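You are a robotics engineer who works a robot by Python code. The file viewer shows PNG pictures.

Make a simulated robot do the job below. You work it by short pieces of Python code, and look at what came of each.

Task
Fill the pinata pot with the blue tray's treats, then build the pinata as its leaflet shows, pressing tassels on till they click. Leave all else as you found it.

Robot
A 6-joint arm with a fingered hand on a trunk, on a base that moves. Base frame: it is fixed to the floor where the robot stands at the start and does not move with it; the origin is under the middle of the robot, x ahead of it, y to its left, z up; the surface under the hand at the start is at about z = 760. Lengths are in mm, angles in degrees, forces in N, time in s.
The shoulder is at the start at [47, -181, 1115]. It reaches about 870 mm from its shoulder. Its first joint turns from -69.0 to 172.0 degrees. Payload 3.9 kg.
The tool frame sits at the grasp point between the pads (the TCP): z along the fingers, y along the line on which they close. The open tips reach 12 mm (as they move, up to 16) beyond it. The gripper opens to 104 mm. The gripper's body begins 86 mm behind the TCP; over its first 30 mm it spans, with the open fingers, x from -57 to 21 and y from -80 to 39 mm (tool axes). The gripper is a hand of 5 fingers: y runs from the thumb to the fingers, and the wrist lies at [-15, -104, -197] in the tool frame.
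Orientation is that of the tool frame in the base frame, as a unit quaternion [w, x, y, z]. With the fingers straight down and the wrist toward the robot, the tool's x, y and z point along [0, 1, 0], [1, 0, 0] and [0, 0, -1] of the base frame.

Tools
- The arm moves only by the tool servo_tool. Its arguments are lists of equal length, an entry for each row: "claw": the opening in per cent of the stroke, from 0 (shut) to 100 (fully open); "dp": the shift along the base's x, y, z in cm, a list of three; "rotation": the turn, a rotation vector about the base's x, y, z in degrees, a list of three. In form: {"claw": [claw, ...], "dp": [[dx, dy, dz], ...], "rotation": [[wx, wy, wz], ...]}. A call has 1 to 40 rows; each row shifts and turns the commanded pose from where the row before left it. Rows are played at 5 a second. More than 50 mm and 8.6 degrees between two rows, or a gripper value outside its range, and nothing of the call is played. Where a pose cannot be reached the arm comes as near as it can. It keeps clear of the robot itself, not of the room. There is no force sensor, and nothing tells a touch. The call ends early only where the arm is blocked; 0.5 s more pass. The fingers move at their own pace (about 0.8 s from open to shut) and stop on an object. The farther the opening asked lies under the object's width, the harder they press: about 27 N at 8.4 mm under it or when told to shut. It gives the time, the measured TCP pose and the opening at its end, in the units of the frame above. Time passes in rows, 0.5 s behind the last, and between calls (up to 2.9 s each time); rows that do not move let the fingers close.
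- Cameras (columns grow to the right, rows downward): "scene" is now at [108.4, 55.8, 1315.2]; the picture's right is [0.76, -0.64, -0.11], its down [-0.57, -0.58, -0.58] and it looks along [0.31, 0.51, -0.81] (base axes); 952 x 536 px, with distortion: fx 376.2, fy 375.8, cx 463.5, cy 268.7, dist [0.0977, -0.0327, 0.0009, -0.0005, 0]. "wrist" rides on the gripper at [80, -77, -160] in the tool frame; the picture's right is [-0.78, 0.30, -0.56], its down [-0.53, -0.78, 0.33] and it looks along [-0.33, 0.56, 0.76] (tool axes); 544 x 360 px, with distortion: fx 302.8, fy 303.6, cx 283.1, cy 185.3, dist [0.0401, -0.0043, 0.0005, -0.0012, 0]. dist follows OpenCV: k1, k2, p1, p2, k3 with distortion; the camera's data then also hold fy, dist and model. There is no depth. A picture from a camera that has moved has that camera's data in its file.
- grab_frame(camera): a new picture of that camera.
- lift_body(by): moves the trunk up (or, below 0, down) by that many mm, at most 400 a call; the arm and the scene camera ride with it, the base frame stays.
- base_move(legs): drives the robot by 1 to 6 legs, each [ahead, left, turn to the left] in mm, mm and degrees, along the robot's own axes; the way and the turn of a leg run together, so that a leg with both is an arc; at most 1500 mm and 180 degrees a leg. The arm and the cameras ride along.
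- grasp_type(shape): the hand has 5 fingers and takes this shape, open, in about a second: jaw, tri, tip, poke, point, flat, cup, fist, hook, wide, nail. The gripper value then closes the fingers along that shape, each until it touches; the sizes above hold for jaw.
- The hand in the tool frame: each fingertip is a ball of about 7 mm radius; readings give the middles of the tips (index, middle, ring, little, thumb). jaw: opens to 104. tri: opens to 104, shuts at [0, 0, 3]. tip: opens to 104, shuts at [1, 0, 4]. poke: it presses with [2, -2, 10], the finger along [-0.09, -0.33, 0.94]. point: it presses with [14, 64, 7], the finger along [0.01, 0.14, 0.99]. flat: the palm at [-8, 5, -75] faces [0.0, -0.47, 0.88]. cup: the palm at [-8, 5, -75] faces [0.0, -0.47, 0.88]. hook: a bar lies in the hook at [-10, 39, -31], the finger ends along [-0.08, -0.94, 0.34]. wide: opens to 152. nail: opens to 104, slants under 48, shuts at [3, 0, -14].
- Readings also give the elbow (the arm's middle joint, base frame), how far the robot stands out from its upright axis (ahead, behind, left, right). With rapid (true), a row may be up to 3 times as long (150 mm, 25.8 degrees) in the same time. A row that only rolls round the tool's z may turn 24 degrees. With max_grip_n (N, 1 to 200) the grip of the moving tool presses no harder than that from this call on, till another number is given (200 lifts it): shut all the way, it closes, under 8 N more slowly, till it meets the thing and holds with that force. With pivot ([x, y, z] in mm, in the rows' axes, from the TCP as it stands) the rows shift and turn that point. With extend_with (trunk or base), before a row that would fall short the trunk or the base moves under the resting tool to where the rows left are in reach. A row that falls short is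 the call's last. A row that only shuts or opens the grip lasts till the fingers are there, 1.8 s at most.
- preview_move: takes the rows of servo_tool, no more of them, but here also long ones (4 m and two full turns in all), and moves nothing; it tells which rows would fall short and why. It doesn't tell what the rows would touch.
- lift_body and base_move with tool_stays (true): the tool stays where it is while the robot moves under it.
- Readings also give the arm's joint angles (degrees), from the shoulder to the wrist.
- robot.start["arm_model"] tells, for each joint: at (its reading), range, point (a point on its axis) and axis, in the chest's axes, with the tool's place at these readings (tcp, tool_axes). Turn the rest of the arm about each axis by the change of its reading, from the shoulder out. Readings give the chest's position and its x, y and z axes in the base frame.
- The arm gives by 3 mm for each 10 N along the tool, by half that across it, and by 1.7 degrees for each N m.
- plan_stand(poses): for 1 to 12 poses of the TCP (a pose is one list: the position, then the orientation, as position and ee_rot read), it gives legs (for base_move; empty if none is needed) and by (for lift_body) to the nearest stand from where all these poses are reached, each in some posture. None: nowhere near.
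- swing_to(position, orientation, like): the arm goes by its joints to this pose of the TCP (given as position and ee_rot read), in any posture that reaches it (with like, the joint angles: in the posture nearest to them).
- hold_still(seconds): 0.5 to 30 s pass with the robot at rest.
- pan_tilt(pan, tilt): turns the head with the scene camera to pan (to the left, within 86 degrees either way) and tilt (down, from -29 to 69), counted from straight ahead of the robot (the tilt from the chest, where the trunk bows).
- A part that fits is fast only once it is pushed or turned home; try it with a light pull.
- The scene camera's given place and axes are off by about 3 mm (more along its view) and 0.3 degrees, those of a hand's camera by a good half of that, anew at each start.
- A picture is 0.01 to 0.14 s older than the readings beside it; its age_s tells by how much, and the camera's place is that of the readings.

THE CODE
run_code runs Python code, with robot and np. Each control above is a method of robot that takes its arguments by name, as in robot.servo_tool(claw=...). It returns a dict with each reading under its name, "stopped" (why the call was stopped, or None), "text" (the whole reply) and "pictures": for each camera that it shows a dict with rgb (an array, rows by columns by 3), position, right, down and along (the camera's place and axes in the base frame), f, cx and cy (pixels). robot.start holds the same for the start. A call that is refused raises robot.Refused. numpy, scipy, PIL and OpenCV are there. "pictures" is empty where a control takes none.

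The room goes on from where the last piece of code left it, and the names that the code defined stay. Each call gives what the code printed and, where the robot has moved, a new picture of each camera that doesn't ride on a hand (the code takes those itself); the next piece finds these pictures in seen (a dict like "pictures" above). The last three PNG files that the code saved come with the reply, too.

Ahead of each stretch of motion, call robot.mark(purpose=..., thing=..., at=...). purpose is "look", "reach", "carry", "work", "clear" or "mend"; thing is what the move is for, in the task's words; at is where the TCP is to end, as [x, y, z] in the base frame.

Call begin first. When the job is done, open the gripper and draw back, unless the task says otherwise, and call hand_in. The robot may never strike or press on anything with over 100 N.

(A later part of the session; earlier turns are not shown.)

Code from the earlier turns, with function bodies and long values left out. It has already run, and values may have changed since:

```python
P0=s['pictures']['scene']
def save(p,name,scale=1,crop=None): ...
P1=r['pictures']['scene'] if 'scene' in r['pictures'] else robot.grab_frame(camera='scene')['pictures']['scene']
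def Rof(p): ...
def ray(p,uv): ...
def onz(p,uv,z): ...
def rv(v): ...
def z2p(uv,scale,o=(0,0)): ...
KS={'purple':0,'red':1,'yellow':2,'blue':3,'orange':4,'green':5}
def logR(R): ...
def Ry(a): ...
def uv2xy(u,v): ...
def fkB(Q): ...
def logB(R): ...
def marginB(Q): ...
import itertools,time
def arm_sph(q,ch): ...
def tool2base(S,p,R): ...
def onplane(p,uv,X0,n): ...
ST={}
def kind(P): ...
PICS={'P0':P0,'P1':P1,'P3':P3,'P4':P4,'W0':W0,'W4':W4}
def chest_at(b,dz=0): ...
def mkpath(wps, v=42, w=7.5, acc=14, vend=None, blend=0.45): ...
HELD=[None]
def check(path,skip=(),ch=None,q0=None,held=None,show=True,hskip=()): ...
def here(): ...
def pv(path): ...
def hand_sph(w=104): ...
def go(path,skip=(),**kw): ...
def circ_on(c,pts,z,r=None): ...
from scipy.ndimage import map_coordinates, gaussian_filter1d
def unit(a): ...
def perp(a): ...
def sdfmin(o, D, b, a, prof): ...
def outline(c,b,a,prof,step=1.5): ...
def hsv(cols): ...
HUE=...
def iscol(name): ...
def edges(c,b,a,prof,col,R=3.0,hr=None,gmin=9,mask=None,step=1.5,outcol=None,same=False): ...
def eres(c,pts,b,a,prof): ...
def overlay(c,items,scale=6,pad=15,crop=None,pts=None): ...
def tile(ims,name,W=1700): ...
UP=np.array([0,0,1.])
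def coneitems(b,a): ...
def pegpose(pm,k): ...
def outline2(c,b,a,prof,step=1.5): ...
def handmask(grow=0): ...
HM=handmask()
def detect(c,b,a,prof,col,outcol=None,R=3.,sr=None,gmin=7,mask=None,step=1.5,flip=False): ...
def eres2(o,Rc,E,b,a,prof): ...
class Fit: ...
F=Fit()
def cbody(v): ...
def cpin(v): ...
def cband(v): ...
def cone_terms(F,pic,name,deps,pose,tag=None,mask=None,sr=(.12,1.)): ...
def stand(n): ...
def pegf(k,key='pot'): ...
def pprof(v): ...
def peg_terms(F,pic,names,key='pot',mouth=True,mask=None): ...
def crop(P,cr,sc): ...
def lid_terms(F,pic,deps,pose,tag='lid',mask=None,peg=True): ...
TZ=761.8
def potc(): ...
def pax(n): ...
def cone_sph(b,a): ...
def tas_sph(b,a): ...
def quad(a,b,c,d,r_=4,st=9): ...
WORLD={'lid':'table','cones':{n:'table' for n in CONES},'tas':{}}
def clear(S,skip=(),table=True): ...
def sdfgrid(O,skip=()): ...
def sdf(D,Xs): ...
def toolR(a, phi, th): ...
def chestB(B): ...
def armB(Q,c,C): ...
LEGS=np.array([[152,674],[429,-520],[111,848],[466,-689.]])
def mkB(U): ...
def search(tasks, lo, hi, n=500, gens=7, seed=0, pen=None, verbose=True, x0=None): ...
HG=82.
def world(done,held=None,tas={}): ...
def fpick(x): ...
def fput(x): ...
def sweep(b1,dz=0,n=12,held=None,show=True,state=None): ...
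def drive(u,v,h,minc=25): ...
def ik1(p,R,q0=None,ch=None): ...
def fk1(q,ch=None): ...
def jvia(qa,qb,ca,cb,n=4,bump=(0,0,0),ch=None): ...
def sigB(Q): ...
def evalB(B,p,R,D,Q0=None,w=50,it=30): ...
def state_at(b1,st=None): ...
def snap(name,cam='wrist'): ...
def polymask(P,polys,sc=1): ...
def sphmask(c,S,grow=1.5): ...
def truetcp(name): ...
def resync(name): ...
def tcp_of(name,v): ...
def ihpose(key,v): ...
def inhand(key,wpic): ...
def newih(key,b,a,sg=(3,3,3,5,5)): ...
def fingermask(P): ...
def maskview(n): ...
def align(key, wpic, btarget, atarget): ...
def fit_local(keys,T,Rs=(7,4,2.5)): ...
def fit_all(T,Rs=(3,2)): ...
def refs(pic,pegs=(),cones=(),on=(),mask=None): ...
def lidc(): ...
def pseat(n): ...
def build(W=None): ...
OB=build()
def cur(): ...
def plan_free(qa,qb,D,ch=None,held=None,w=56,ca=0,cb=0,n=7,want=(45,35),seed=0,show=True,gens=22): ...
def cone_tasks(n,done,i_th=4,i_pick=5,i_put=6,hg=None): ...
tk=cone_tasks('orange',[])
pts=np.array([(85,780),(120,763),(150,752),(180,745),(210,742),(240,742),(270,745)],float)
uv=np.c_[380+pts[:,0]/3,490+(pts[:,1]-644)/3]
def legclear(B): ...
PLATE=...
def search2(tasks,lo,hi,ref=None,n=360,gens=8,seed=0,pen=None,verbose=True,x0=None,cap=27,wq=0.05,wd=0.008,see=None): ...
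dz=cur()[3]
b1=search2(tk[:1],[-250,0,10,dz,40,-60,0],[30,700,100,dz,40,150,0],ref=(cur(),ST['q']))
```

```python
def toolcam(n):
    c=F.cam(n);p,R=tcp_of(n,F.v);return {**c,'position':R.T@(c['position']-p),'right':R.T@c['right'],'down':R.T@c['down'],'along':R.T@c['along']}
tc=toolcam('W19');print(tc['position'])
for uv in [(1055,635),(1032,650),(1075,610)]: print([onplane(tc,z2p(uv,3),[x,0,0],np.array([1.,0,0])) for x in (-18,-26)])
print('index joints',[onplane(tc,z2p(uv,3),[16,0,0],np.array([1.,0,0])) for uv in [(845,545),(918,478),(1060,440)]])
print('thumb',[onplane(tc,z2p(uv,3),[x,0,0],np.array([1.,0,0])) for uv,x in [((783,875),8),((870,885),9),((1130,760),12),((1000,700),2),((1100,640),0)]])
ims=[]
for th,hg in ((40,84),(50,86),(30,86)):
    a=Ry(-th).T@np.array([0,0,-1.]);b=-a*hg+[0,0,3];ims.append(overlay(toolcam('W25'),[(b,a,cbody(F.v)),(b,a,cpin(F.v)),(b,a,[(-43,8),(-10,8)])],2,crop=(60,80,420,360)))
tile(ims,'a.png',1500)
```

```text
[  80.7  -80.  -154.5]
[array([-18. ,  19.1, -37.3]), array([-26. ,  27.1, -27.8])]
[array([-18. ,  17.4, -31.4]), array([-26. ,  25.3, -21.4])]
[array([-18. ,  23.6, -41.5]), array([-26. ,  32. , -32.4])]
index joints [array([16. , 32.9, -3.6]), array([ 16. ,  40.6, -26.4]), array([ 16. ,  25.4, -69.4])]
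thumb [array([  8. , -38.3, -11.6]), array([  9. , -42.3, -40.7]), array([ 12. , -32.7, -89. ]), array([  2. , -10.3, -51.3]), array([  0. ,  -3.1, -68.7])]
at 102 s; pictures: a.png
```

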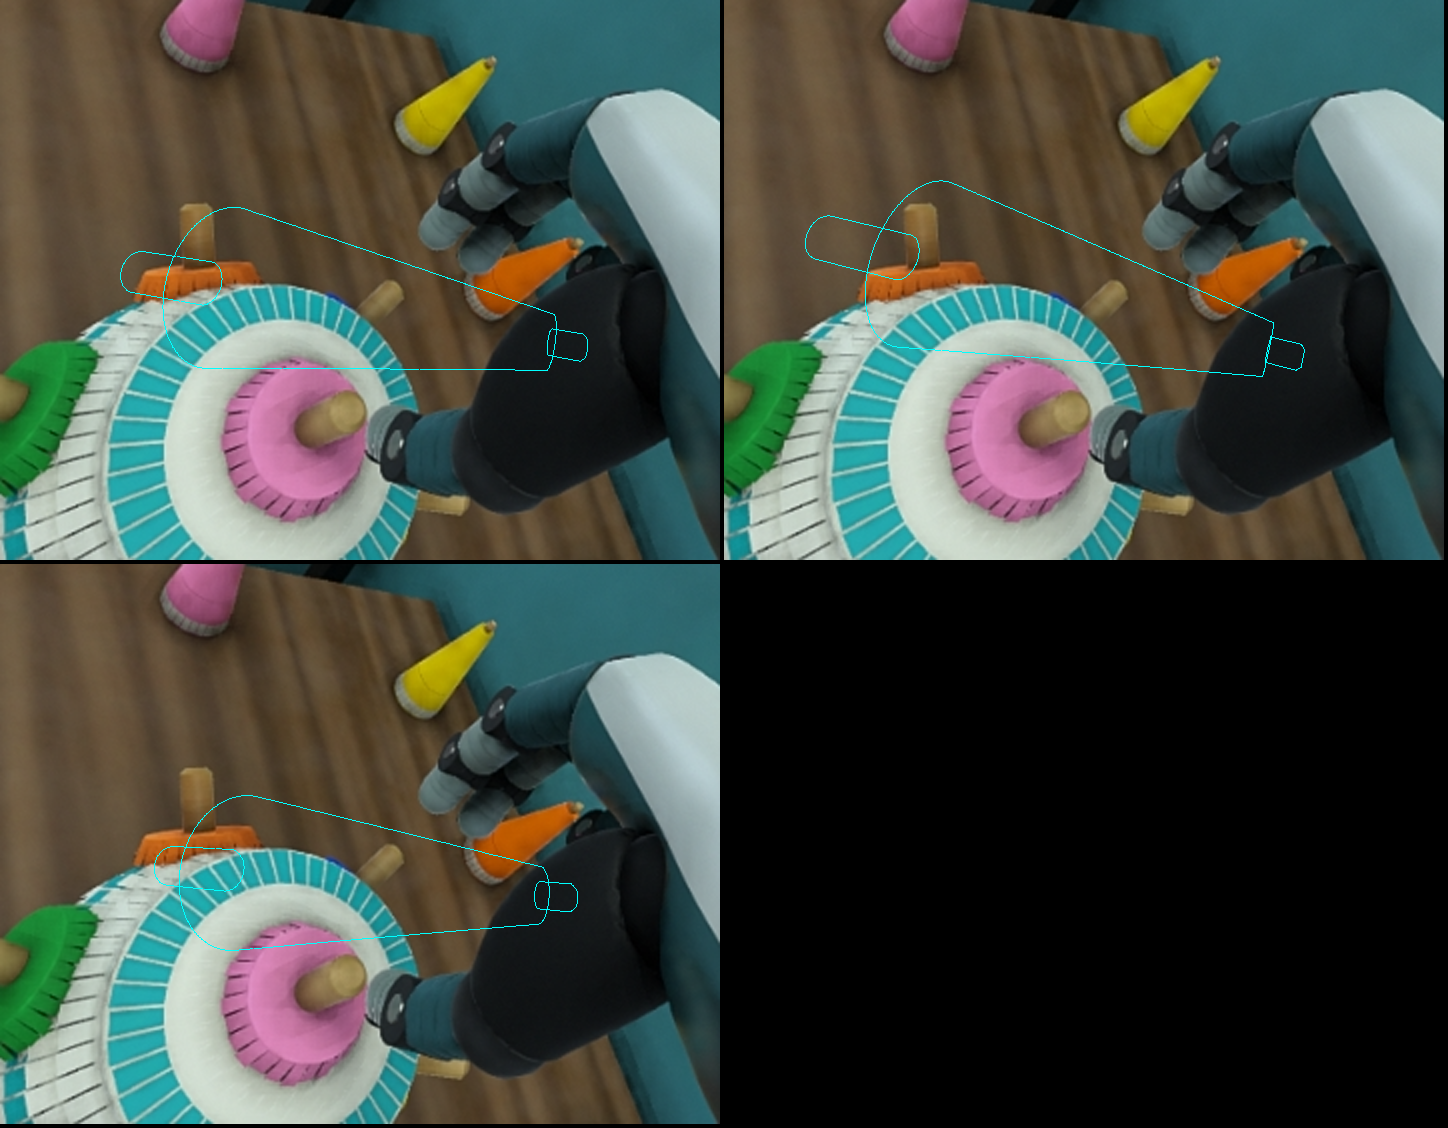

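```python
HG=88.;tk=cone_tasks('orange',[])
b1=search2(tk[:1],[-250,0,10,dz,50,-60,0],[20,700,100,dz,50,150,0],ref=(cur(),ST['q']))
b2=search2(tk[1:],[-300,200,0,dz,50,0,-120],[20,900,100,dz,50,0,60],ref=(b1[0],b1[2][1][0]))
def graspTCP(b,a,R,hg,off=(0,0.5,3.2)): return b+a*hg-R@np.array(off)
def B3(x): return np.r_[uv2xy(x[0],x[1]),x[2]]
sweep(B3(b1[0]));st=state_at(B3(b1[0]));print(st[0])
Rk=toolR(UP,b1[0][5],50);g=graspTCP(np.r_[F.v['c_orange'],TZ],UP,Rk,HG);pre=g-Rk[:,2]*35+[0,0,45]
qb,e=ik1(pre,Rk,b1[2][1][0],st[3]);D=sdfgrid(OB)
via=plan_free(ST['q'],qb,D,st[3],ca=50,cb=54)
p=mkpath([(st[0],st[1],50)]+via+[(pre,Rk,54)],w=8.2);Q,_,_=check(p,ch=st[3]);check(mkpath([p[-1],(g,Rk,54)]),ch=st[3],q0=Q[-1]);
```

```text
x [20.0, 171.0, 62.0, 109.0, 50.0, 122.0, 0.0] score 25.3
     q [36, 32, 0, 52, 65, -48, -112] margin,arm,hand (34.0, 62.0, 29.0)
     q [35, 35, 0, 67, 59, -56, -97] margin,arm,hand (41.0, 90.0, 56.0)
x [-300.0, 431.0, 70.0, 109.0, 50.0, 0.0, -0.0] score 24.5
     q [26, 35, 0, 66, -5, -79, -87] margin,arm,hand (36.0, 90.0, 46.0)
     q [37, 28, 0, 59, -13, -81, -89] margin,arm,hand (34.0, 90.0, 104.0)
sweep ('peg_pink', 52) legs 166 max u 20
[ 612.2  563.  1045.2]
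free: cost,arm,hand,margin,sig,len,rot [375, 86, 42, 26, 101, 168, 65]
rows 11 ikerr 0.0 at 10 margin 28.0 at 0 maxdq 10.0 qend [ 31.  37.   0.  77.  59. -54. -91.] 
  near [((40, 10), 'hand_cone_orange')]
rows 5 ikerr 0.0 at 2 margin 38.0 at 4 maxdq 7.0 qend [  39.   32.    0.   56.   64.  -49. -109.] 
  near [((12, 4), 'hand_cone_orange'), ((27, 3), 'hand_peg_yellow')]
at 102 s; pictures: none, as the robot has not moved
```

```python
robot.mark(purpose='reach',thing='orange cone',at=g.tolist())
drive(*b1[0][:3])
qb,e=ik1(pre,Rk,b1[2][1][0]);via=plan_free(ST['q'],qb,D,ca=50,cb=54)
go(mkpath([here()]+via+[(pre,Rk,54)],w=8.2,vend=9));snap('W26');snap('P12','scene');save(PICS['W26'],'a.png',2)
```

```text
sweep ('peg_pink', 52) legs 166 max u 20
base [-16.6 175.7  61.9] uv [ 22.7 175. ] p [ 611.4  567.2 1045.4] stopped None t 104.2 out [706.0, 318.0, 293.0, 464.0]
free: cost,arm,hand,margin,sig,len,rot [377, 83, 41, 26, 101, 171, 64]
rows 12 ikerr 0.1 at 10 margin 28.0 at 0 maxdq 10.0 qend [ 30.  38.   0.  78.  59. -53. -90.] 
  near [((40, 11), 'hand_cone_orange')]
t 107.0 p [703.  509.1 918.7] err [-0.3  1.  -0.7] [-0.   0.1 -0. ] w 56.2 q [ 29.  38.   0.  79.  59. -53. -89.] stopped None
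at 107 s; pictures: scene, a.png
```

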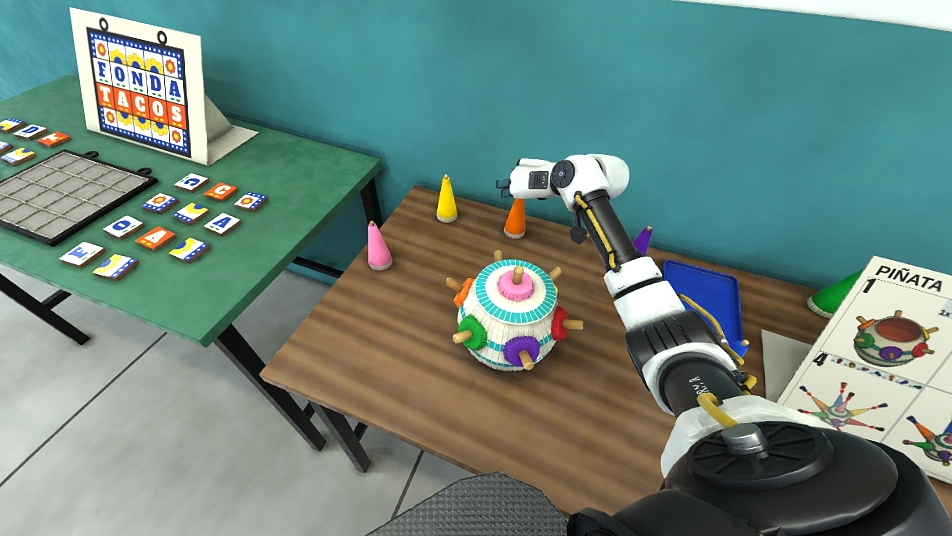

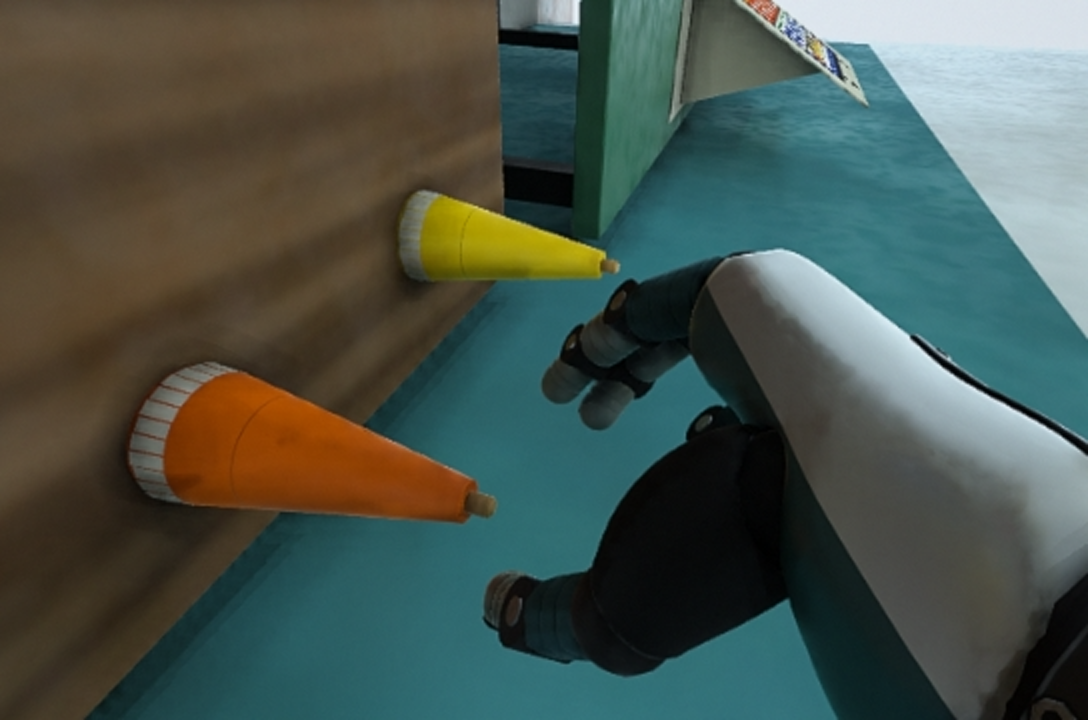

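```python
HUE['orange']=(24,13,.75)
n0=len(F.T);refs('W26',[],['orange','yellow'],mask=fingermask(PICS['W26']));refs('P12',list(KS),['pink','yellow'])
lid_terms(F,'P12',['lid4'],lambda v:(v['lid4'],UP))
F.par('cb',[28.3],1.5)
for pic,n in [('W26','orange'),('W26','yellow'),('W5','purple'),('W8','purple'),('W6','purple'),('W12','green'),('W13','green'),('W14','green'),('W14','red'),('W7','pink'),('W22','pink'),('W22','yellow'),('P0','blue'),('W20','purple')]:
    F.term(pic,['c_'+n,'tz','cb'],lambda v,n=n:(np.r_[v['c_'+n],v['tz']],UP,[(0.5,v['cb'][0])]),'white','cone_'+n,outcol='table',sig=.7)
fit_all(F.T[n0:],(4,2.5,2));F.show('scene','wrist','tz','cs','cb','c_orange','c_yellow','pot','W26','P12');TZ=F.v['tz'][0]
tile([F.view('W26',['cone'],5)],'a.png')
```

```text
scene [-1.6, -0.94, -6.62, -0.07, 0.03, -0.03] +- [0.44, 0.6, 0.54, 0.04, 0.04, 0.04]
wrist [-1.6, 1.79, 3.45, -0.09, -0.13, 0.08] +- [0.47, 0.3, 0.48, 0.04, 0.03, 0.04]
tz [761.44] +- [0.72]
cs [29.01, 8.08, 118.79, 3.84, 129.13, 13.31, 26.54] +- [0.08, 0.07, 0.26, 0.07, 0.23, 0.19, 0.09]
cb [28.03] +- [0.11]
c_orange [728.46, 524.07] +- [0.53, 0.5]
c_yellow [674.5, 704.43] +- [0.58, 0.59]
pot [438.05, 380.42, 829.27, 222.95] +- [0.32, 0.33, 0.77, 0.04]
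W26 [0.14, -0.32, 0.28, 0.02, -0.05, -0.07] +- [0.41, 0.43, 0.37, 0.07, 0.07, 0.06]
P12 [-0.21, 0.06, 0.08, -0.0, -0.0, -0.02] +- [0.44, 0.46, 0.42, 0.04, 0.04, 0.04]
at 107 s; pictures: a.png
```

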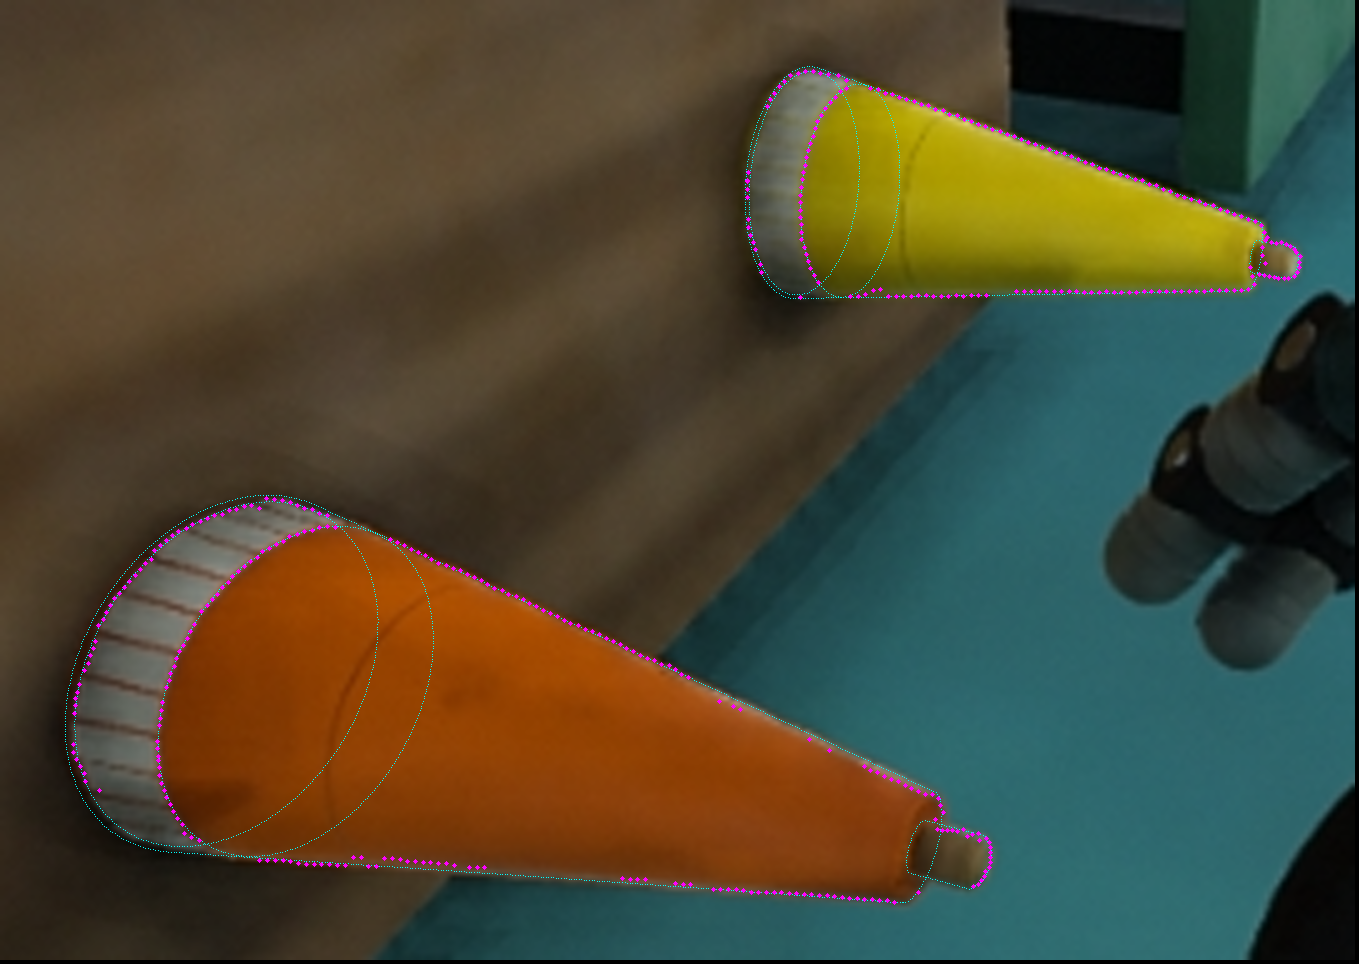

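```python
resync('W26')
g=graspTCP(np.r_[F.v['c_orange'],TZ],UP,Rk,HG)
p=mkpath([here(),(g-Rk[:,2]*14+[0,0,8],Rk,50),(g,Rk,40)],vend=6)
go(p+[(g,Rk,0)],('cone_orange',),max_grip_n=14);snap('W27');print(ST['r']['fingertips'])
def fit_held(key,name,wpic,spic=None,b0=None,a0=None,sg=(4,4,4,6,6),Rs=(10,6,3,2),smask=None):
    newih(key,b0,a0,sg);n1=len(F.T)
    cone_terms(F,wpic,name,[key],inhand(key,wpic),'held',mask=fingermask(PICS[wpic]))
    F.term(wpic,[key,'cb'],lambda v:(*inhand(key,wpic)(v),[(0.5,v['cb'][0])]),'white','held',outcol='table',sig=.7)
    if spic: cone_terms(F,spic,name,[key,wpic],inhand(key,wpic),'held',mask=smask)
    fit_local([key],F.T[n1:],Rs);b,a=ihpose(key,F.v);print(key,'base',b,'tilt',np.degrees(np.arctan2(-a[0],-a[2])).round(1),np.degrees(np.arcsin(a[1])).round(1),'axis at pads',b+a*((np.array([0,0,3.2])-b)@a),'sd',F.sd(key).round(2).tolist())
p_,R_=PICS['W27']['tcp'];fit_held('ih1','orange','W27',None,R_.T@(np.r_[F.v['c_orange'],TZ]-p_),R_.T@UP)
b,a=inhand('ih1','W27')(F.v);print(b,a*57.3)
tile([F.view('W27',['held'],5)],'a.png')
```

```text
true tcp [702.8 509.5 918.8] cmd [703.3 508.1 919.4] [ 0.   0.2 -0. ]
rows 7 ikerr 0.0 at 2 margin 39.0 at 5 maxdq 5.0 qend [  38.   33.    0.   57.   64.  -48. -108.] 
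  near [((26, 3), 'hand_peg_yellow')]
t 109.8 p [727.2 521.3 850. ] err [ 0.5 -1.  -1.5] [-0.  -0.1  0.1] w 20.9 q [  36.   33.    0.   59.   63.  -48. -107.] stopped None
[[8.9, 16.3, 3.0], [-8.7, 14.7, 4.9], [-25.3, -7.7, -57.8], [-35.3, -8.6, -62.8], [-0.2, -22.1, 3.1]]
ih1 base [66.2 -2.3 61.8] tilt 51.0 -0.2 axis at pads [-2.5 -2.6  6.3] sd [0.38, 0.4, 1.04, 0.38, 0.8]
[732.7 521.9 759.5] [ 0.8  0.4 57.3]
at 110 s; pictures: scene, a.png
```

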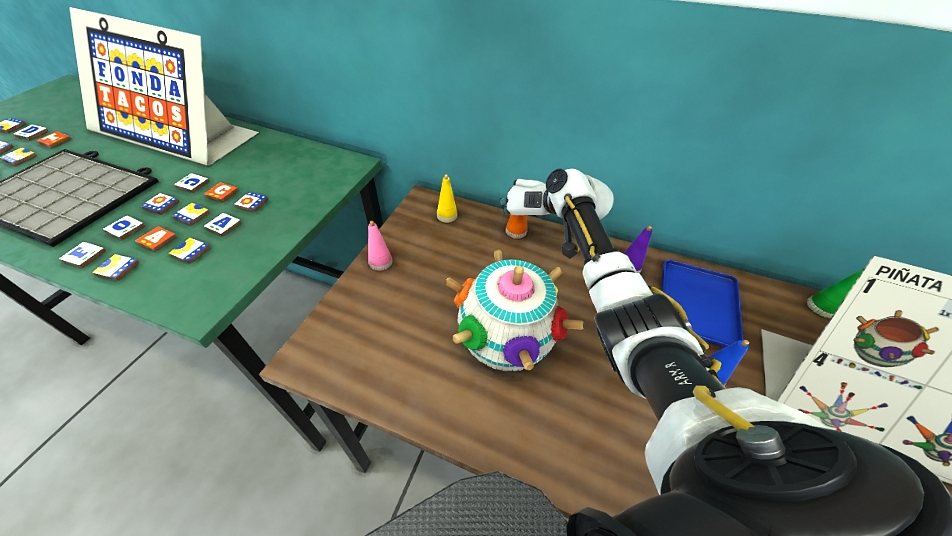

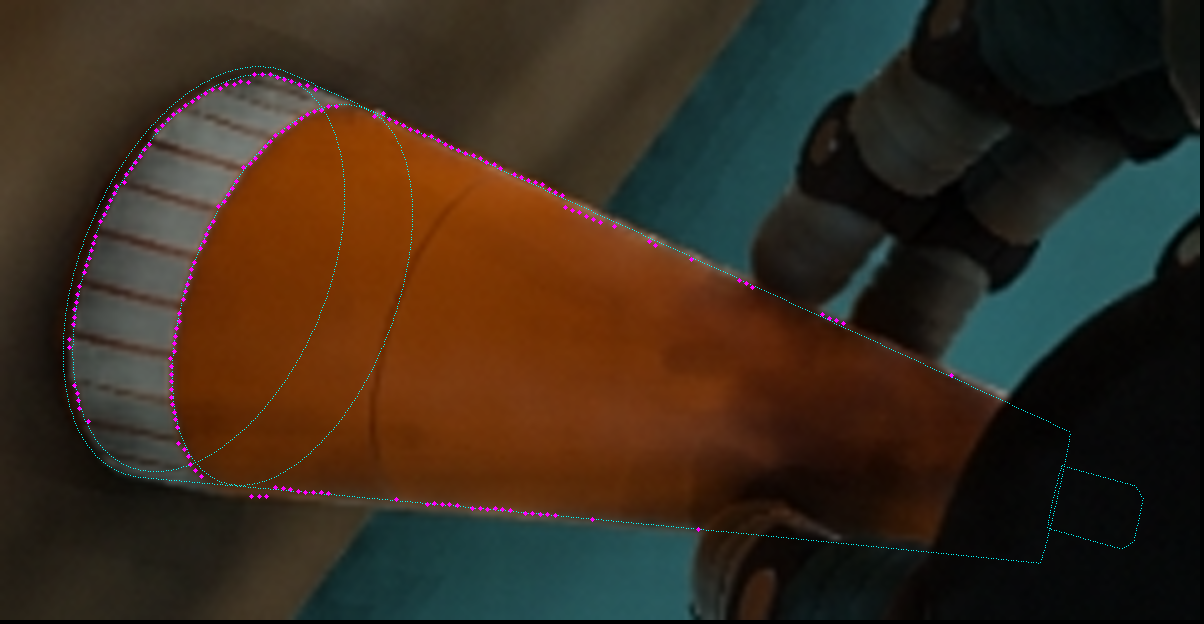

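```python
tile([crop(PICS['W27'],(170,170,250,280),10),crop(PICS['W16'],(440,105,540,165),8),crop(PICS['W26'],(220,85,320,150),8)],'a.png')
c=F.cam('W27');uv,nn,si=outline2(c,*inhand('ih1','W27')(F.v),cbody(F.v))
for i in np.nonzero((si>.25)&(si<.6))[0][::14]:
    G=uv[i]+nn[i]*np.arange(-4,4.1,1)[:,None];print(uv[i],[tuple(int(map_coordinates(c['rgb'][...,k].astype(float),[[g_[1]],[g_[0]]],order=1)[0]) for k in range(3)) for g_ in G])
```

```text
[242.8 267.5] [(68, 32, 9), (64, 32, 12), (60, 35, 18), (56, 41, 27), (54, 55, 46), (52, 74, 70), (45, 82, 83), (39, 83, 86), (37, 84, 87)]
[221.7 265.5] [(92, 45, 11), (92, 47, 15), (91, 49, 20), (87, 53, 27), (84, 65, 46), (68, 73, 63), (44, 70, 67), (33, 70, 71), (31, 71, 73)]
[200.6 263.6] [(87, 43, 10), (87, 45, 13), (86, 47, 17), (86, 51, 25), (86, 62, 41), (70, 65, 53), (43, 58, 53), (30, 56, 55), (26, 57, 58)]
[207.8 194.6] [(152, 72, 15), (152, 73, 16), (150, 74, 20), (147, 80, 33), (123, 75, 38), (85, 57, 31), (72, 56, 36), (70, 58, 39), (70, 58, 40)]
[227.  203.4] [(135, 63, 16), (138, 66, 21), (140, 71, 29), (145, 87, 50), (132, 90, 60), (89, 63, 39), (63, 48, 29), (61, 50, 33), (61, 51, 35)]
[246.1 212.2] [(123, 60, 21), (122, 62, 25), (119, 65, 30), (116, 72, 44), (99, 77, 59), (60, 65, 57), (35, 59, 59), (29, 63, 65), (27, 63, 65)]
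at 110 s; pictures: a.png
```

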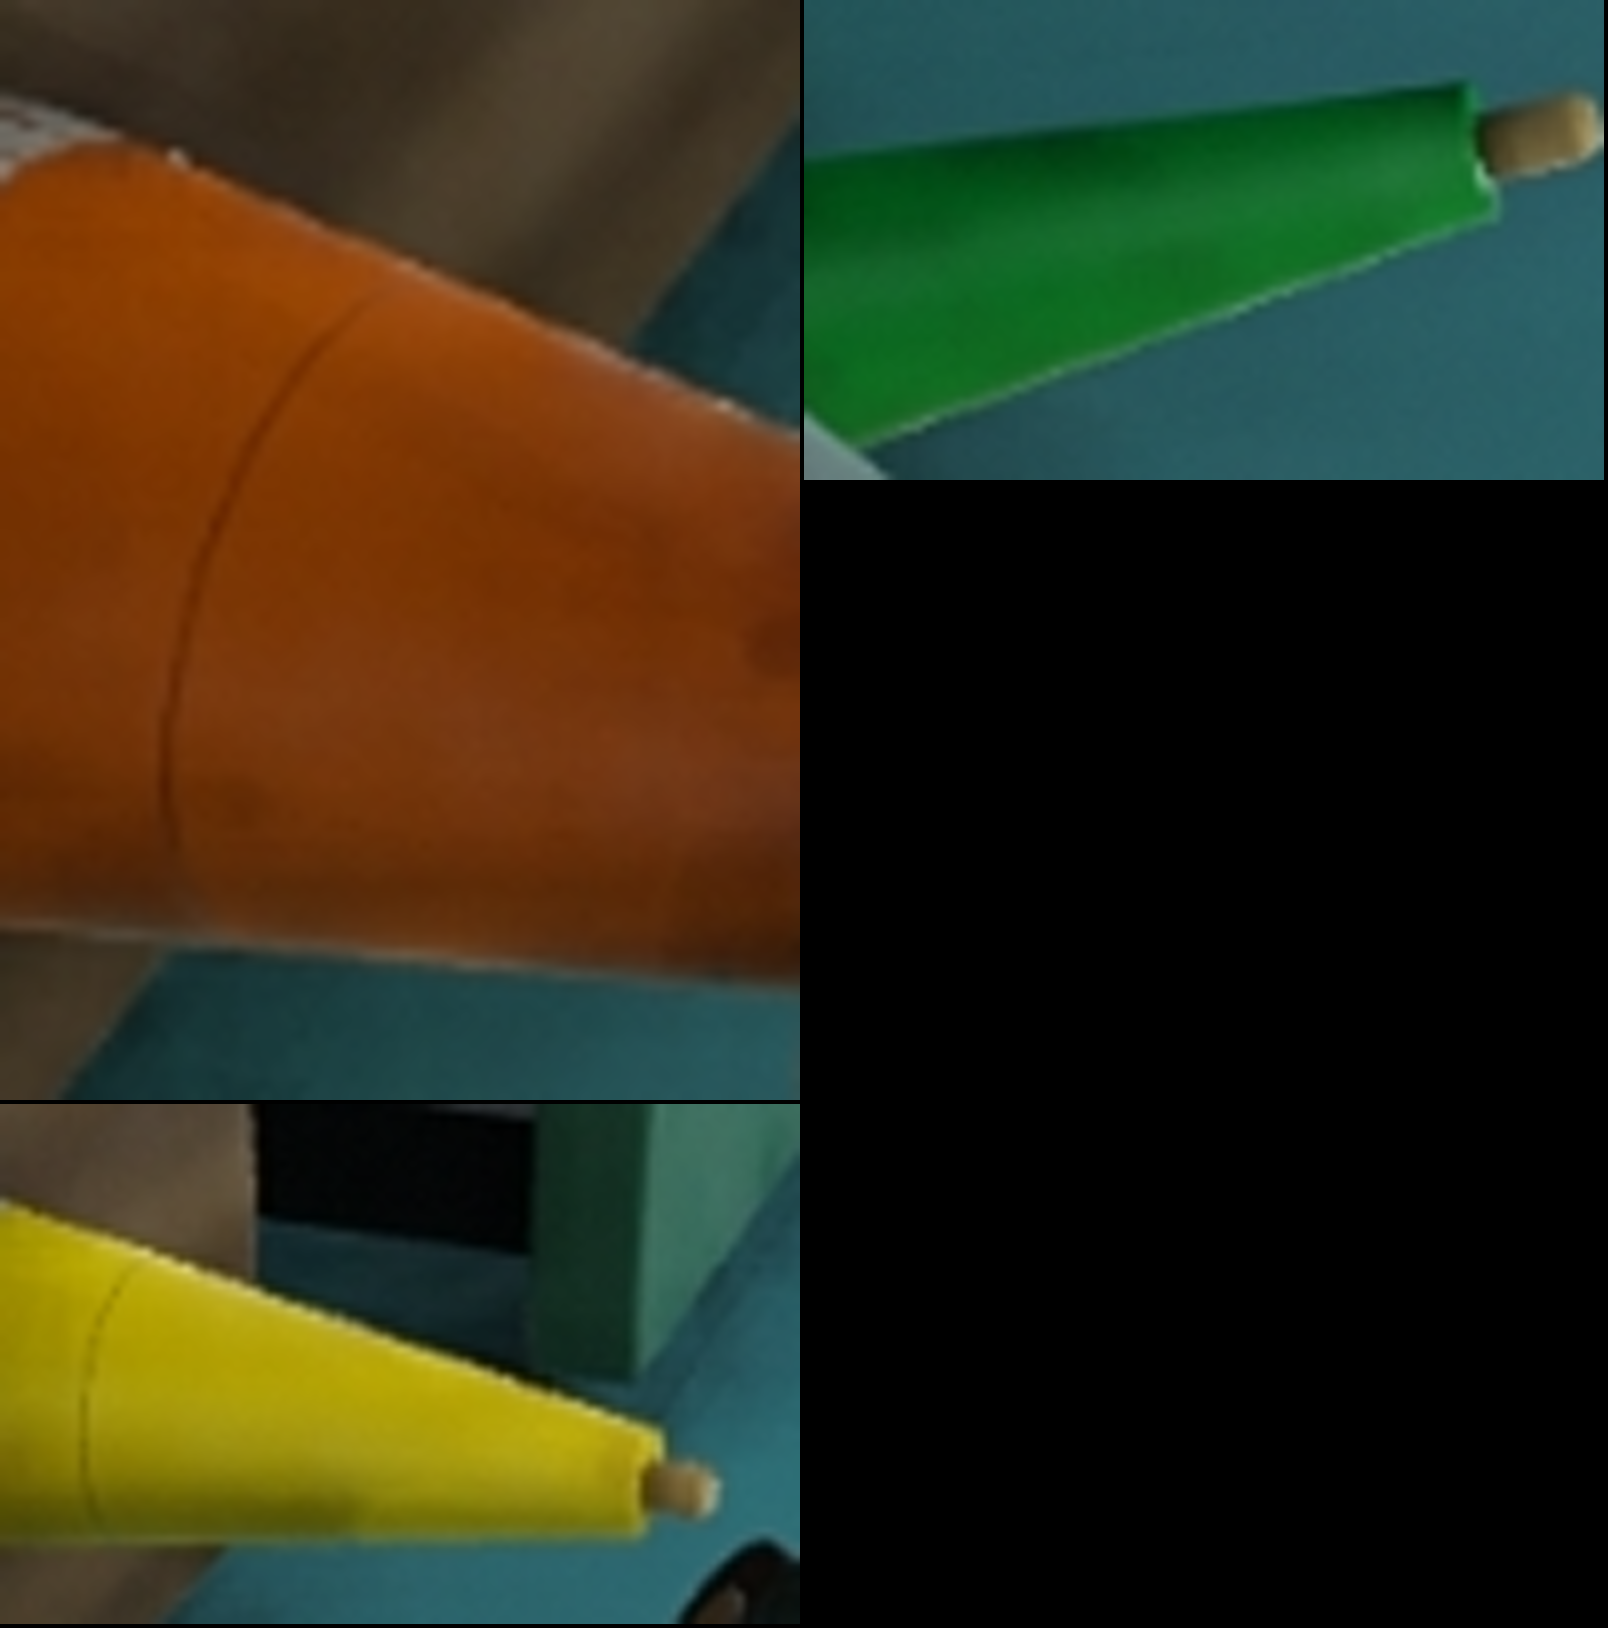

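```python
def detect(c,b,a,prof,col,outcol=None,R=3.,sr=None,gmin=7,mask=None,step=1.5,ridge=False,front=False):
    uv,nn,si=outline2(c,b,a,prof,step);Hh,Ww=c['rgb'].shape[:2]
    ok=(uv[:,0]>4)&(uv[:,0]<Ww-5)&(uv[:,1]>4)&(uv[:,1]<Hh-5)
    if sr is not None: ok&=(si>=sr[0])&(si<=sr[1])
    uv,nn,si=uv[ok],nn[ok],si[ok]
    for m in ([HM] if Ww<600 else [])+([mask] if mask is not None else []):
        ok=~m[np.round(uv[:,1]).astype(int),np.round(uv[:,0]).astype(int)];uv,nn,si=uv[ok],nn[ok],si[ok]
    if len(uv) and front:
        d=ray(c,uv);o=c['position'];cc=b+a*prof[0][0];Xp=o+d*(((cc-o)@a)/(d@a))[:,None];nr=Xp-cc;nr/=np.linalg.norm(nr,axis=1)[:,None];ok=((nr+front*a)*d).sum(1)<-0.2;uv,nn,si=uv[ok],nn[ok],si[ok]
    if not len(uv): return None
    ts=np.arange(-R-4.5,R+4.51,.25);G=uv[:,None]+nn[:,None]*ts[None,:,None];im=c['rgb']
    Pf=np.stack([map_coordinates(im[...,k].astype('f4'),[G[...,1],G[...,0]],order=1,mode='nearest') for k in range(3)],2);Fl=Pf.reshape(-1,3);sh=Pf.shape[:2];inn=iscol(col)(Fl).reshape(sh)
    if ridge:
        L=np.log(Pf.sum(2)+10);g=gaussian_filter1d(L,3,axis=1,order=2)*16;pk=(g>=np.roll(g,1,1))&(g>np.roll(g,-1,1))&(g>0.025)&np.roll(inn,9,1)&np.roll(inn,-9,1)
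    else:
        g=np.linalg.norm(gaussian_filter1d(Pf,2.5,axis=1,order=1),axis=2)*4
        oc=(~inn if col not in('wood','any') else np.ones_like(inn)) if outcol is None else iscol(outcol)(Fl).reshape(sh)
        pk=(g>=np.roll(g,1,1))&(g>np.roll(g,-1,1))&(g>gmin)&(np.roll(inn,7,1)|(np.roll(inn,13,1)&(col in HUE)))&np.roll(oc,-8,1)
    pk[:,:18]=False;pk[:,-18:]=False
    sc=np.where(pk,g*np.exp(-(ts/R)**2),0);j=sc.argmax(1);i=np.nonzero(sc.max(1)>0)[0];j=j[i]
    if len(i)<4: return None
    g=g[i]
    if not ridge and col in HUE and outcol is None and Ww<600:
        bg=np.stack([Pf[i,j+k] for k in (13,15,17)]).mean(0);dd=np.linalg.norm(Pf[i]-bg[:,None],axis=2);g=-gaussian_filter1d(dd,2,axis=1,order=1)
        jj=np.arange(len(ts))[None];j=np.where((jj>=j[:,None]-3)&(jj<=j[:,None]+7),g*(1+0.04*(jj-j[:,None])),-1e9).argmax(1)
    k=np.arange(len(i));den=g[k,j-1]-2*g[k,j]+g[k,j+1];t=ts[j]+np.clip(.125*(g[k,j-1]-g[k,j+1])/np.where(den<-1e-9,den,-1e9),-.25,.25);pts=uv[i]+nn[i]*t[:,None];nn=nn[i]
    Rc=Rof(c);d=ray(c,pts)@Rc.T;d2=ray(c,pts+np.c_[-nn[:,1],nn[:,0]]*.5)@Rc.T;d3=ray(c,pts+nn*.5)@Rc.T
    N=np.cross(d,d2);N/=np.linalg.norm(N,axis=1)[:,None];k=((d3-d)*N).sum(1);N*=np.sign(k)[:,None]
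    return {'pts':pts,'N':N,'s':si[i],'k':0.5/np.abs(k)}
F.par('seam',[39.5,22.1],1.5)
def seam_term(F,pic,name,deps,pose,tag,mask=None): F.term(pic,deps+['seam'],lambda v:(*pose(v),[tuple(v['seam'])]),name,tag,ridge=True,front=0.176,mask=mask)
_ct=cone_terms
def cone_terms(F,pic,name,deps,pose,tag=None,mask=None,sr=(.12,1.)):
    _ct(F,pic,name,deps,pose,tag,mask,sr)
    if kind(PICS[pic])=='wrist': seam_term(F,pic,name,deps,pose,tag or 'cone_'+name,mask)
F.T=[t for t in F.T if t['tag']!='held']
for pic,n in [('W26','orange'),('W26','yellow'),('W6','purple'),('W8','purple'),('W12','green'),('W13','green'),('W13','red'),('W16','green'),('W7','pink'),('W15','pink'),('W22','pink')]: seam_term(F,pic,n,['c_'+n,'tz'],stand(n),'cone_'+n)
t=time.time()
for R_ in (3,2): F.detect(R_);F.solve(2)
F.show('scene','wrist','tz','cs','cb','seam','c_orange','pot','el','ps');TZ=F.v['tz'][0];print(time.time()-t)
p_,R_=PICS['W27']['tcp'];fit_held('ih1','orange','W27',None,R_.T@(np.r_[F.v['c_orange'],TZ]-p_),R_.T@UP)
b,a=inhand('ih1','W27')(F.v);print(b,a*57.3)
tile([F.view('W27',['held'],5),F.view('W26',['cone_orange'],5)],'a.png',1300)
```

```text
scene [-1.61, -0.99, -6.62, -0.07, 0.02, -0.03] +- [0.44, 0.59, 0.54, 0.04, 0.04, 0.04]
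wrist [-1.47, 1.69, 3.39, -0.08, -0.13, 0.08] +- [0.46, 0.3, 0.48, 0.04, 0.03, 0.04]
tz [761.63] +- [0.72]
cs [29.08, 8.09, 118.97, 3.81, 129.11, 13.27, 26.52] +- [0.08, 0.06, 0.25, 0.07, 0.23, 0.19, 0.09]
cb [28.05] +- [0.11]
seam [37.18, 21.58] +- [0.26, 0.2]
c_orange [728.59, 524.11] +- [0.52, 0.49]
pot [438.09, 380.43, 829.47, 222.95] +- [0.32, 0.32, 0.77, 0.04]
el [24.88] +- [0.18]
ps [7.87, 108.3, 141.3] +- [0.03, 0.2, 0.21]
12.285388946533203
ih1 base [65.9 -3.9 58.9] tilt 50.4 0.3 axis at pads [-0.6 -3.4  3.9] sd [0.33, 0.32, 0.92, 0.31, 0.65]
[731.9 519.5 761.7] [ 0.   0.5 57.3]
at 110 s; pictures: a.png
```

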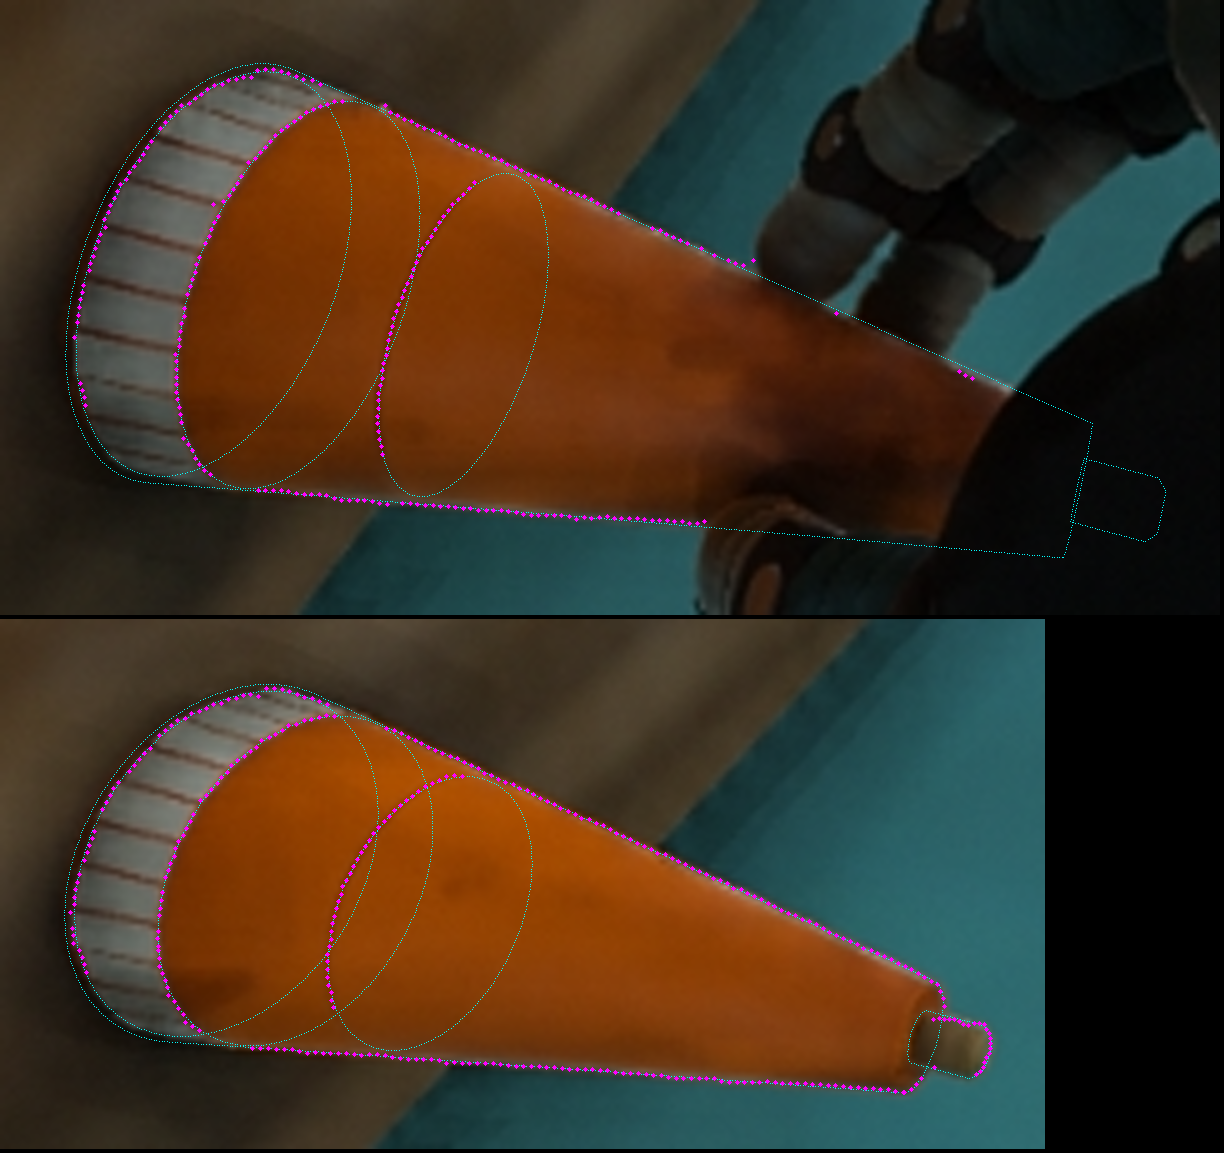

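```python
def setheld(key,fn=cone_sph): HELD[0]=fn(*ihpose(key,F.v))
def putpose(key,btarget,atarget,Rnom):
    b,a=ihpose(key,F.v);aw=Rnom@a;ax=np.cross(aw,atarget);ang=np.arctan2(np.linalg.norm(ax),aw@atarget);R2=rv(unit(ax)*ang)@Rnom if ang>1e-6 else Rnom;return np.array(btarget)-R2@b,R2
WORLD['cones']['orange']=None;OB=build();D=sdfgrid(OB);setheld('ih1')
b2=search2(tk[1:],[-320,200,0,dz,50,0,-120],[20,900,100,dz,50,0,60],ref=(cur(),b1[2][1][0]))
a_=pax('orange');ppre,Rpre=putpose('ih1',pseat('orange')+a_*62,a_,toolR(a_,b2[0][6],50));print(ppre,Rpre.round(2).tolist())
def plan_transfer(x2,ppre,Rpre,qseed,lift,D,zs=(60,90,120,150,180),fr=(1,.7,.4,0),c=0,minc=30,approach=None):
    # arm: lift and turn toward the posture needed at the next stand; then drive; then the rest
    b1_=B3(x2);st1=state_at(b1_);h=here();pl=h[0]+np.array(lift);ql,e=ik1(pl,h[1]);assert e<1,'lift';qp,e=ik1(ppre,Rpre,qseed,st1[3]);assert e<1,'pre';cands=[]
    for f_ in fr:
        p0,R0=fk1(ql+(qp-ql)*f_)
        for z in zs:
            pm=np.r_[p0[:2],max(p0[2],pl[2]-20)+z-60];qm,e=ik1(pm,R0,ql+(qp-ql)*f_)
            if e>1 or marginB(qm[None])[0]<8 or sigB(qm[None])[0]<35: continue
            cl=sweep(b1_,show=False,state=(pm,R0,qm,ST['ch'],ST['b']))
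            if cl<minc: continue
            s1=state_at(b1_,(pm,R0,qm,ST['ch'],ST['b']));ang=lambda A,B:np.degrees(np.linalg.norm(logR(A@B.T)))
            cands.append((max(np.linalg.norm(pm-pl),5*ang(R0,h[1]))+max(np.linalg.norm(s1[0]-ppre),5*ang(s1[1],Rpre))+0.3*(np.linalg.norm(pm-pl)+np.linalg.norm(s1[0]-ppre)),f_,z,cl,pm,R0,qm,s1));break
    cands.sort(key=lambda a:a[0]);print([(round(a[0]),a[1],a[2],a[3]) for a in cands]);_,f_,z,cl,pm,R0,qm,s1=cands[0]
    via=plan_free(ql,qm,D,held=HELD[0],ca=c,cb=c,n=4) if np.abs(qm-ql).max()>25 else []
    p1=mkpath([h,(pl,h[1],c)]+via+[(pm,R0,c)],w=8.2,acc=11);print('mid',pm,'after drive',s1[0])
    return p1,qp
p1,qp=plan_transfer(b2[0],ppre,Rpre,b2[2][1][0],(-10,0,60),D);check(p1);pv(p1)
```

```text
x [-298.0, 398.0, 73.0, 109.0, 50.0, 0.0, -1.0] score 24.5
     q [25, 36, 0, 65, -6, -80, -83] margin,arm,hand (35.0, 90.0, 46.0)
     q [37, 29, 0, 57, -15, -81, -86] margin,arm,hand (34.0, 90.0, 103.0)
[381.9 609.8 935.2] [[-0.47, -0.07, 0.88], [-0.82, 0.42, -0.4], [-0.34, -0.9, -0.26]]
[(426, 0.4, 90, 33), (436, 0.7, 150, 33), (506, 1, 120, 35), (586, 0, 180, 43)]
free: cost,arm,hand,margin,sig,len,rot [185, 79, 33, 41, 94, 95, 28]
mid [760.5 439.8 921.5] after drive [331.7 733.2 921.5]
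rows 9 ikerr 0.1 at 8 margin 39.0 at 0 maxdq 8.0 qend [ 39.  35.   0.  70.  30. -70. -90.] 
  near [((-3, 0), 'held_table'), ((28, 0), 'hand_peg_yellow'), ((33, 8), 'held_wall')]
preview: every row is in reach
fingertips at the last pose, as now bent (base frame): [[754.0, 446.0, 905.0], [763.0, 456.0, 917.0], [731.0, 446.0, 976.0], [733.0, 452.0, 987.0], [772.0, 421.0, 929.0]]
at 110 s; pictures: scene
```

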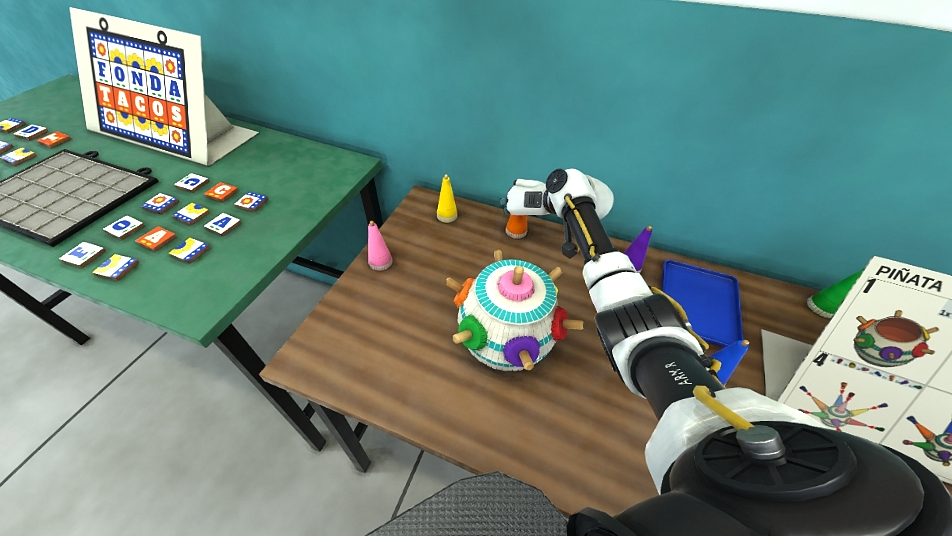

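```python
_sw=sweep
def sweep(b1,dz=0,n=26,**k): return _sw(b1,dz,n,**k)
def headpos(x,target):
    c,C=chest_at(B3(x),x[3]);d=unit(C.T@(target-c)*[1,1,0]);return c+C@(np.array([0,0,205.])+np.array([30,0,0])+d*80)
print(PICS['P12']['position'],headpos(cur(),potc()))
def visible(x,p,R,q,pts,held=None):
    S=np.vstack([arm_sph(q,chest_at(B3(x),x[3])),tool2base(hand_sph(30),p,R)]);o=headpos(x,pts[0]);out=[]
    for t in pts:
        d=unit(t-o);L=np.linalg.norm(t-o);s_=np.clip((S[:,:3]-o)@d,0,L);out.append(round((np.linalg.norm(S[:,:3]-o-np.outer(s_,d),axis=1)-S[:,3]).min()))
    return out
print(visible(b2[0],ppre,Rpre,qp,[pseat('orange')+a_*L for L in (15,45,75,105)]))
p1,qp=plan_transfer(b2[0],ppre,Rpre,b2[2][1][0],(-10,0,60),D,zs=(90,120,150,180,210,240),minc=45);check(p1);
```

```text
[  58.7  227.5 1437. ] [  60.2  211.4 1438.2]
[52, 53, 50, 35]
[(549, 1, 150, 49), (629, 0, 210, 58)]
free: cost,arm,hand,margin,sig,len,rot [495, 79, 51, 23, 94, 259, 72]
mid [ 785.5  309.  1025.1] after drive [ 382.   609.8 1025.1]
rows 14 ikerr 0.1 at 13 margin 23.0 at 12 maxdq 9.0 qend [ 47.  31.   0.  65. -13. -92. -92.] 
  near [((-2, 0), 'held_table'), ((28, 0), 'hand_peg_yellow')]
at 110 s; pictures: none, as the robot has not moved
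```

```python
robot.mark(purpose='carry',thing='orange cone',at=(ppre-a_*62).tolist())
go(p1);snap('W28');fit_held('ih2','orange','W28',None,*ihpose('ih1',F.v));setheld('ih2')
drive(*b2[0][:3],minc=35)
ppre,Rpre=putpose('ih2',pseat('orange')+a_*62,a_,toolR(a_,b2[0][6],50))
go(mkpath([here(),(ppre+a_*12+[0,0,20],Rpre,0),(ppre,Rpre,0)],vend=7));snap('W29');snap('P13','scene')
save(PICS['W29'],'a.png',2)
```

```text
rows 14 ikerr 0.1 at 13 margin 23.0 at 12 maxdq 9.0 qend [ 47.  31.   0.  65. -13. -92. -92.] 
  near [((-2, 0), 'held_table'), ((28, 0), 'hand_peg_yellow')]
t 113.1 p [ 786.   309.1 1024.7] err [ 0.5  0.1 -0.4] [-0.3  0.1  0.1] w 18.7 q [ 47.  31.   0.  66. -13. -93. -92.] stopped None
ih2 base [64.2 -2.9 61.7] tilt 48.6 -0.1 axis at pads [-0.9 -3.1  4.3] sd [0.35, 0.3, 0.96, 0.32, 0.68]
sweep ('wall', 49) legs 156 max u 23
base [-375.9  316.3   73.2] uv [-296.5  391.7] p [ 383.8  609.6 1024.2] stopped None t 116.2 out [572.0, 318.0, 289.0, 665.0]
rows 6 ikerr 0.0 at 5 margin 24.0 at 0 maxdq 3.0 qend [ 43.  29.   0.  56. -15. -82. -85.] 
  near [((17, 5), 'held_peg_orange')]
t 117.7 p [381.2 608.2 936.2] err [-0.2 -1.9  0.5] [-0.  -0.2  0.2] w 18.7 q [ 42.  29.   0.  59. -15. -83. -85.] stopped None
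at 118 s; pictures: scene, a.png
```

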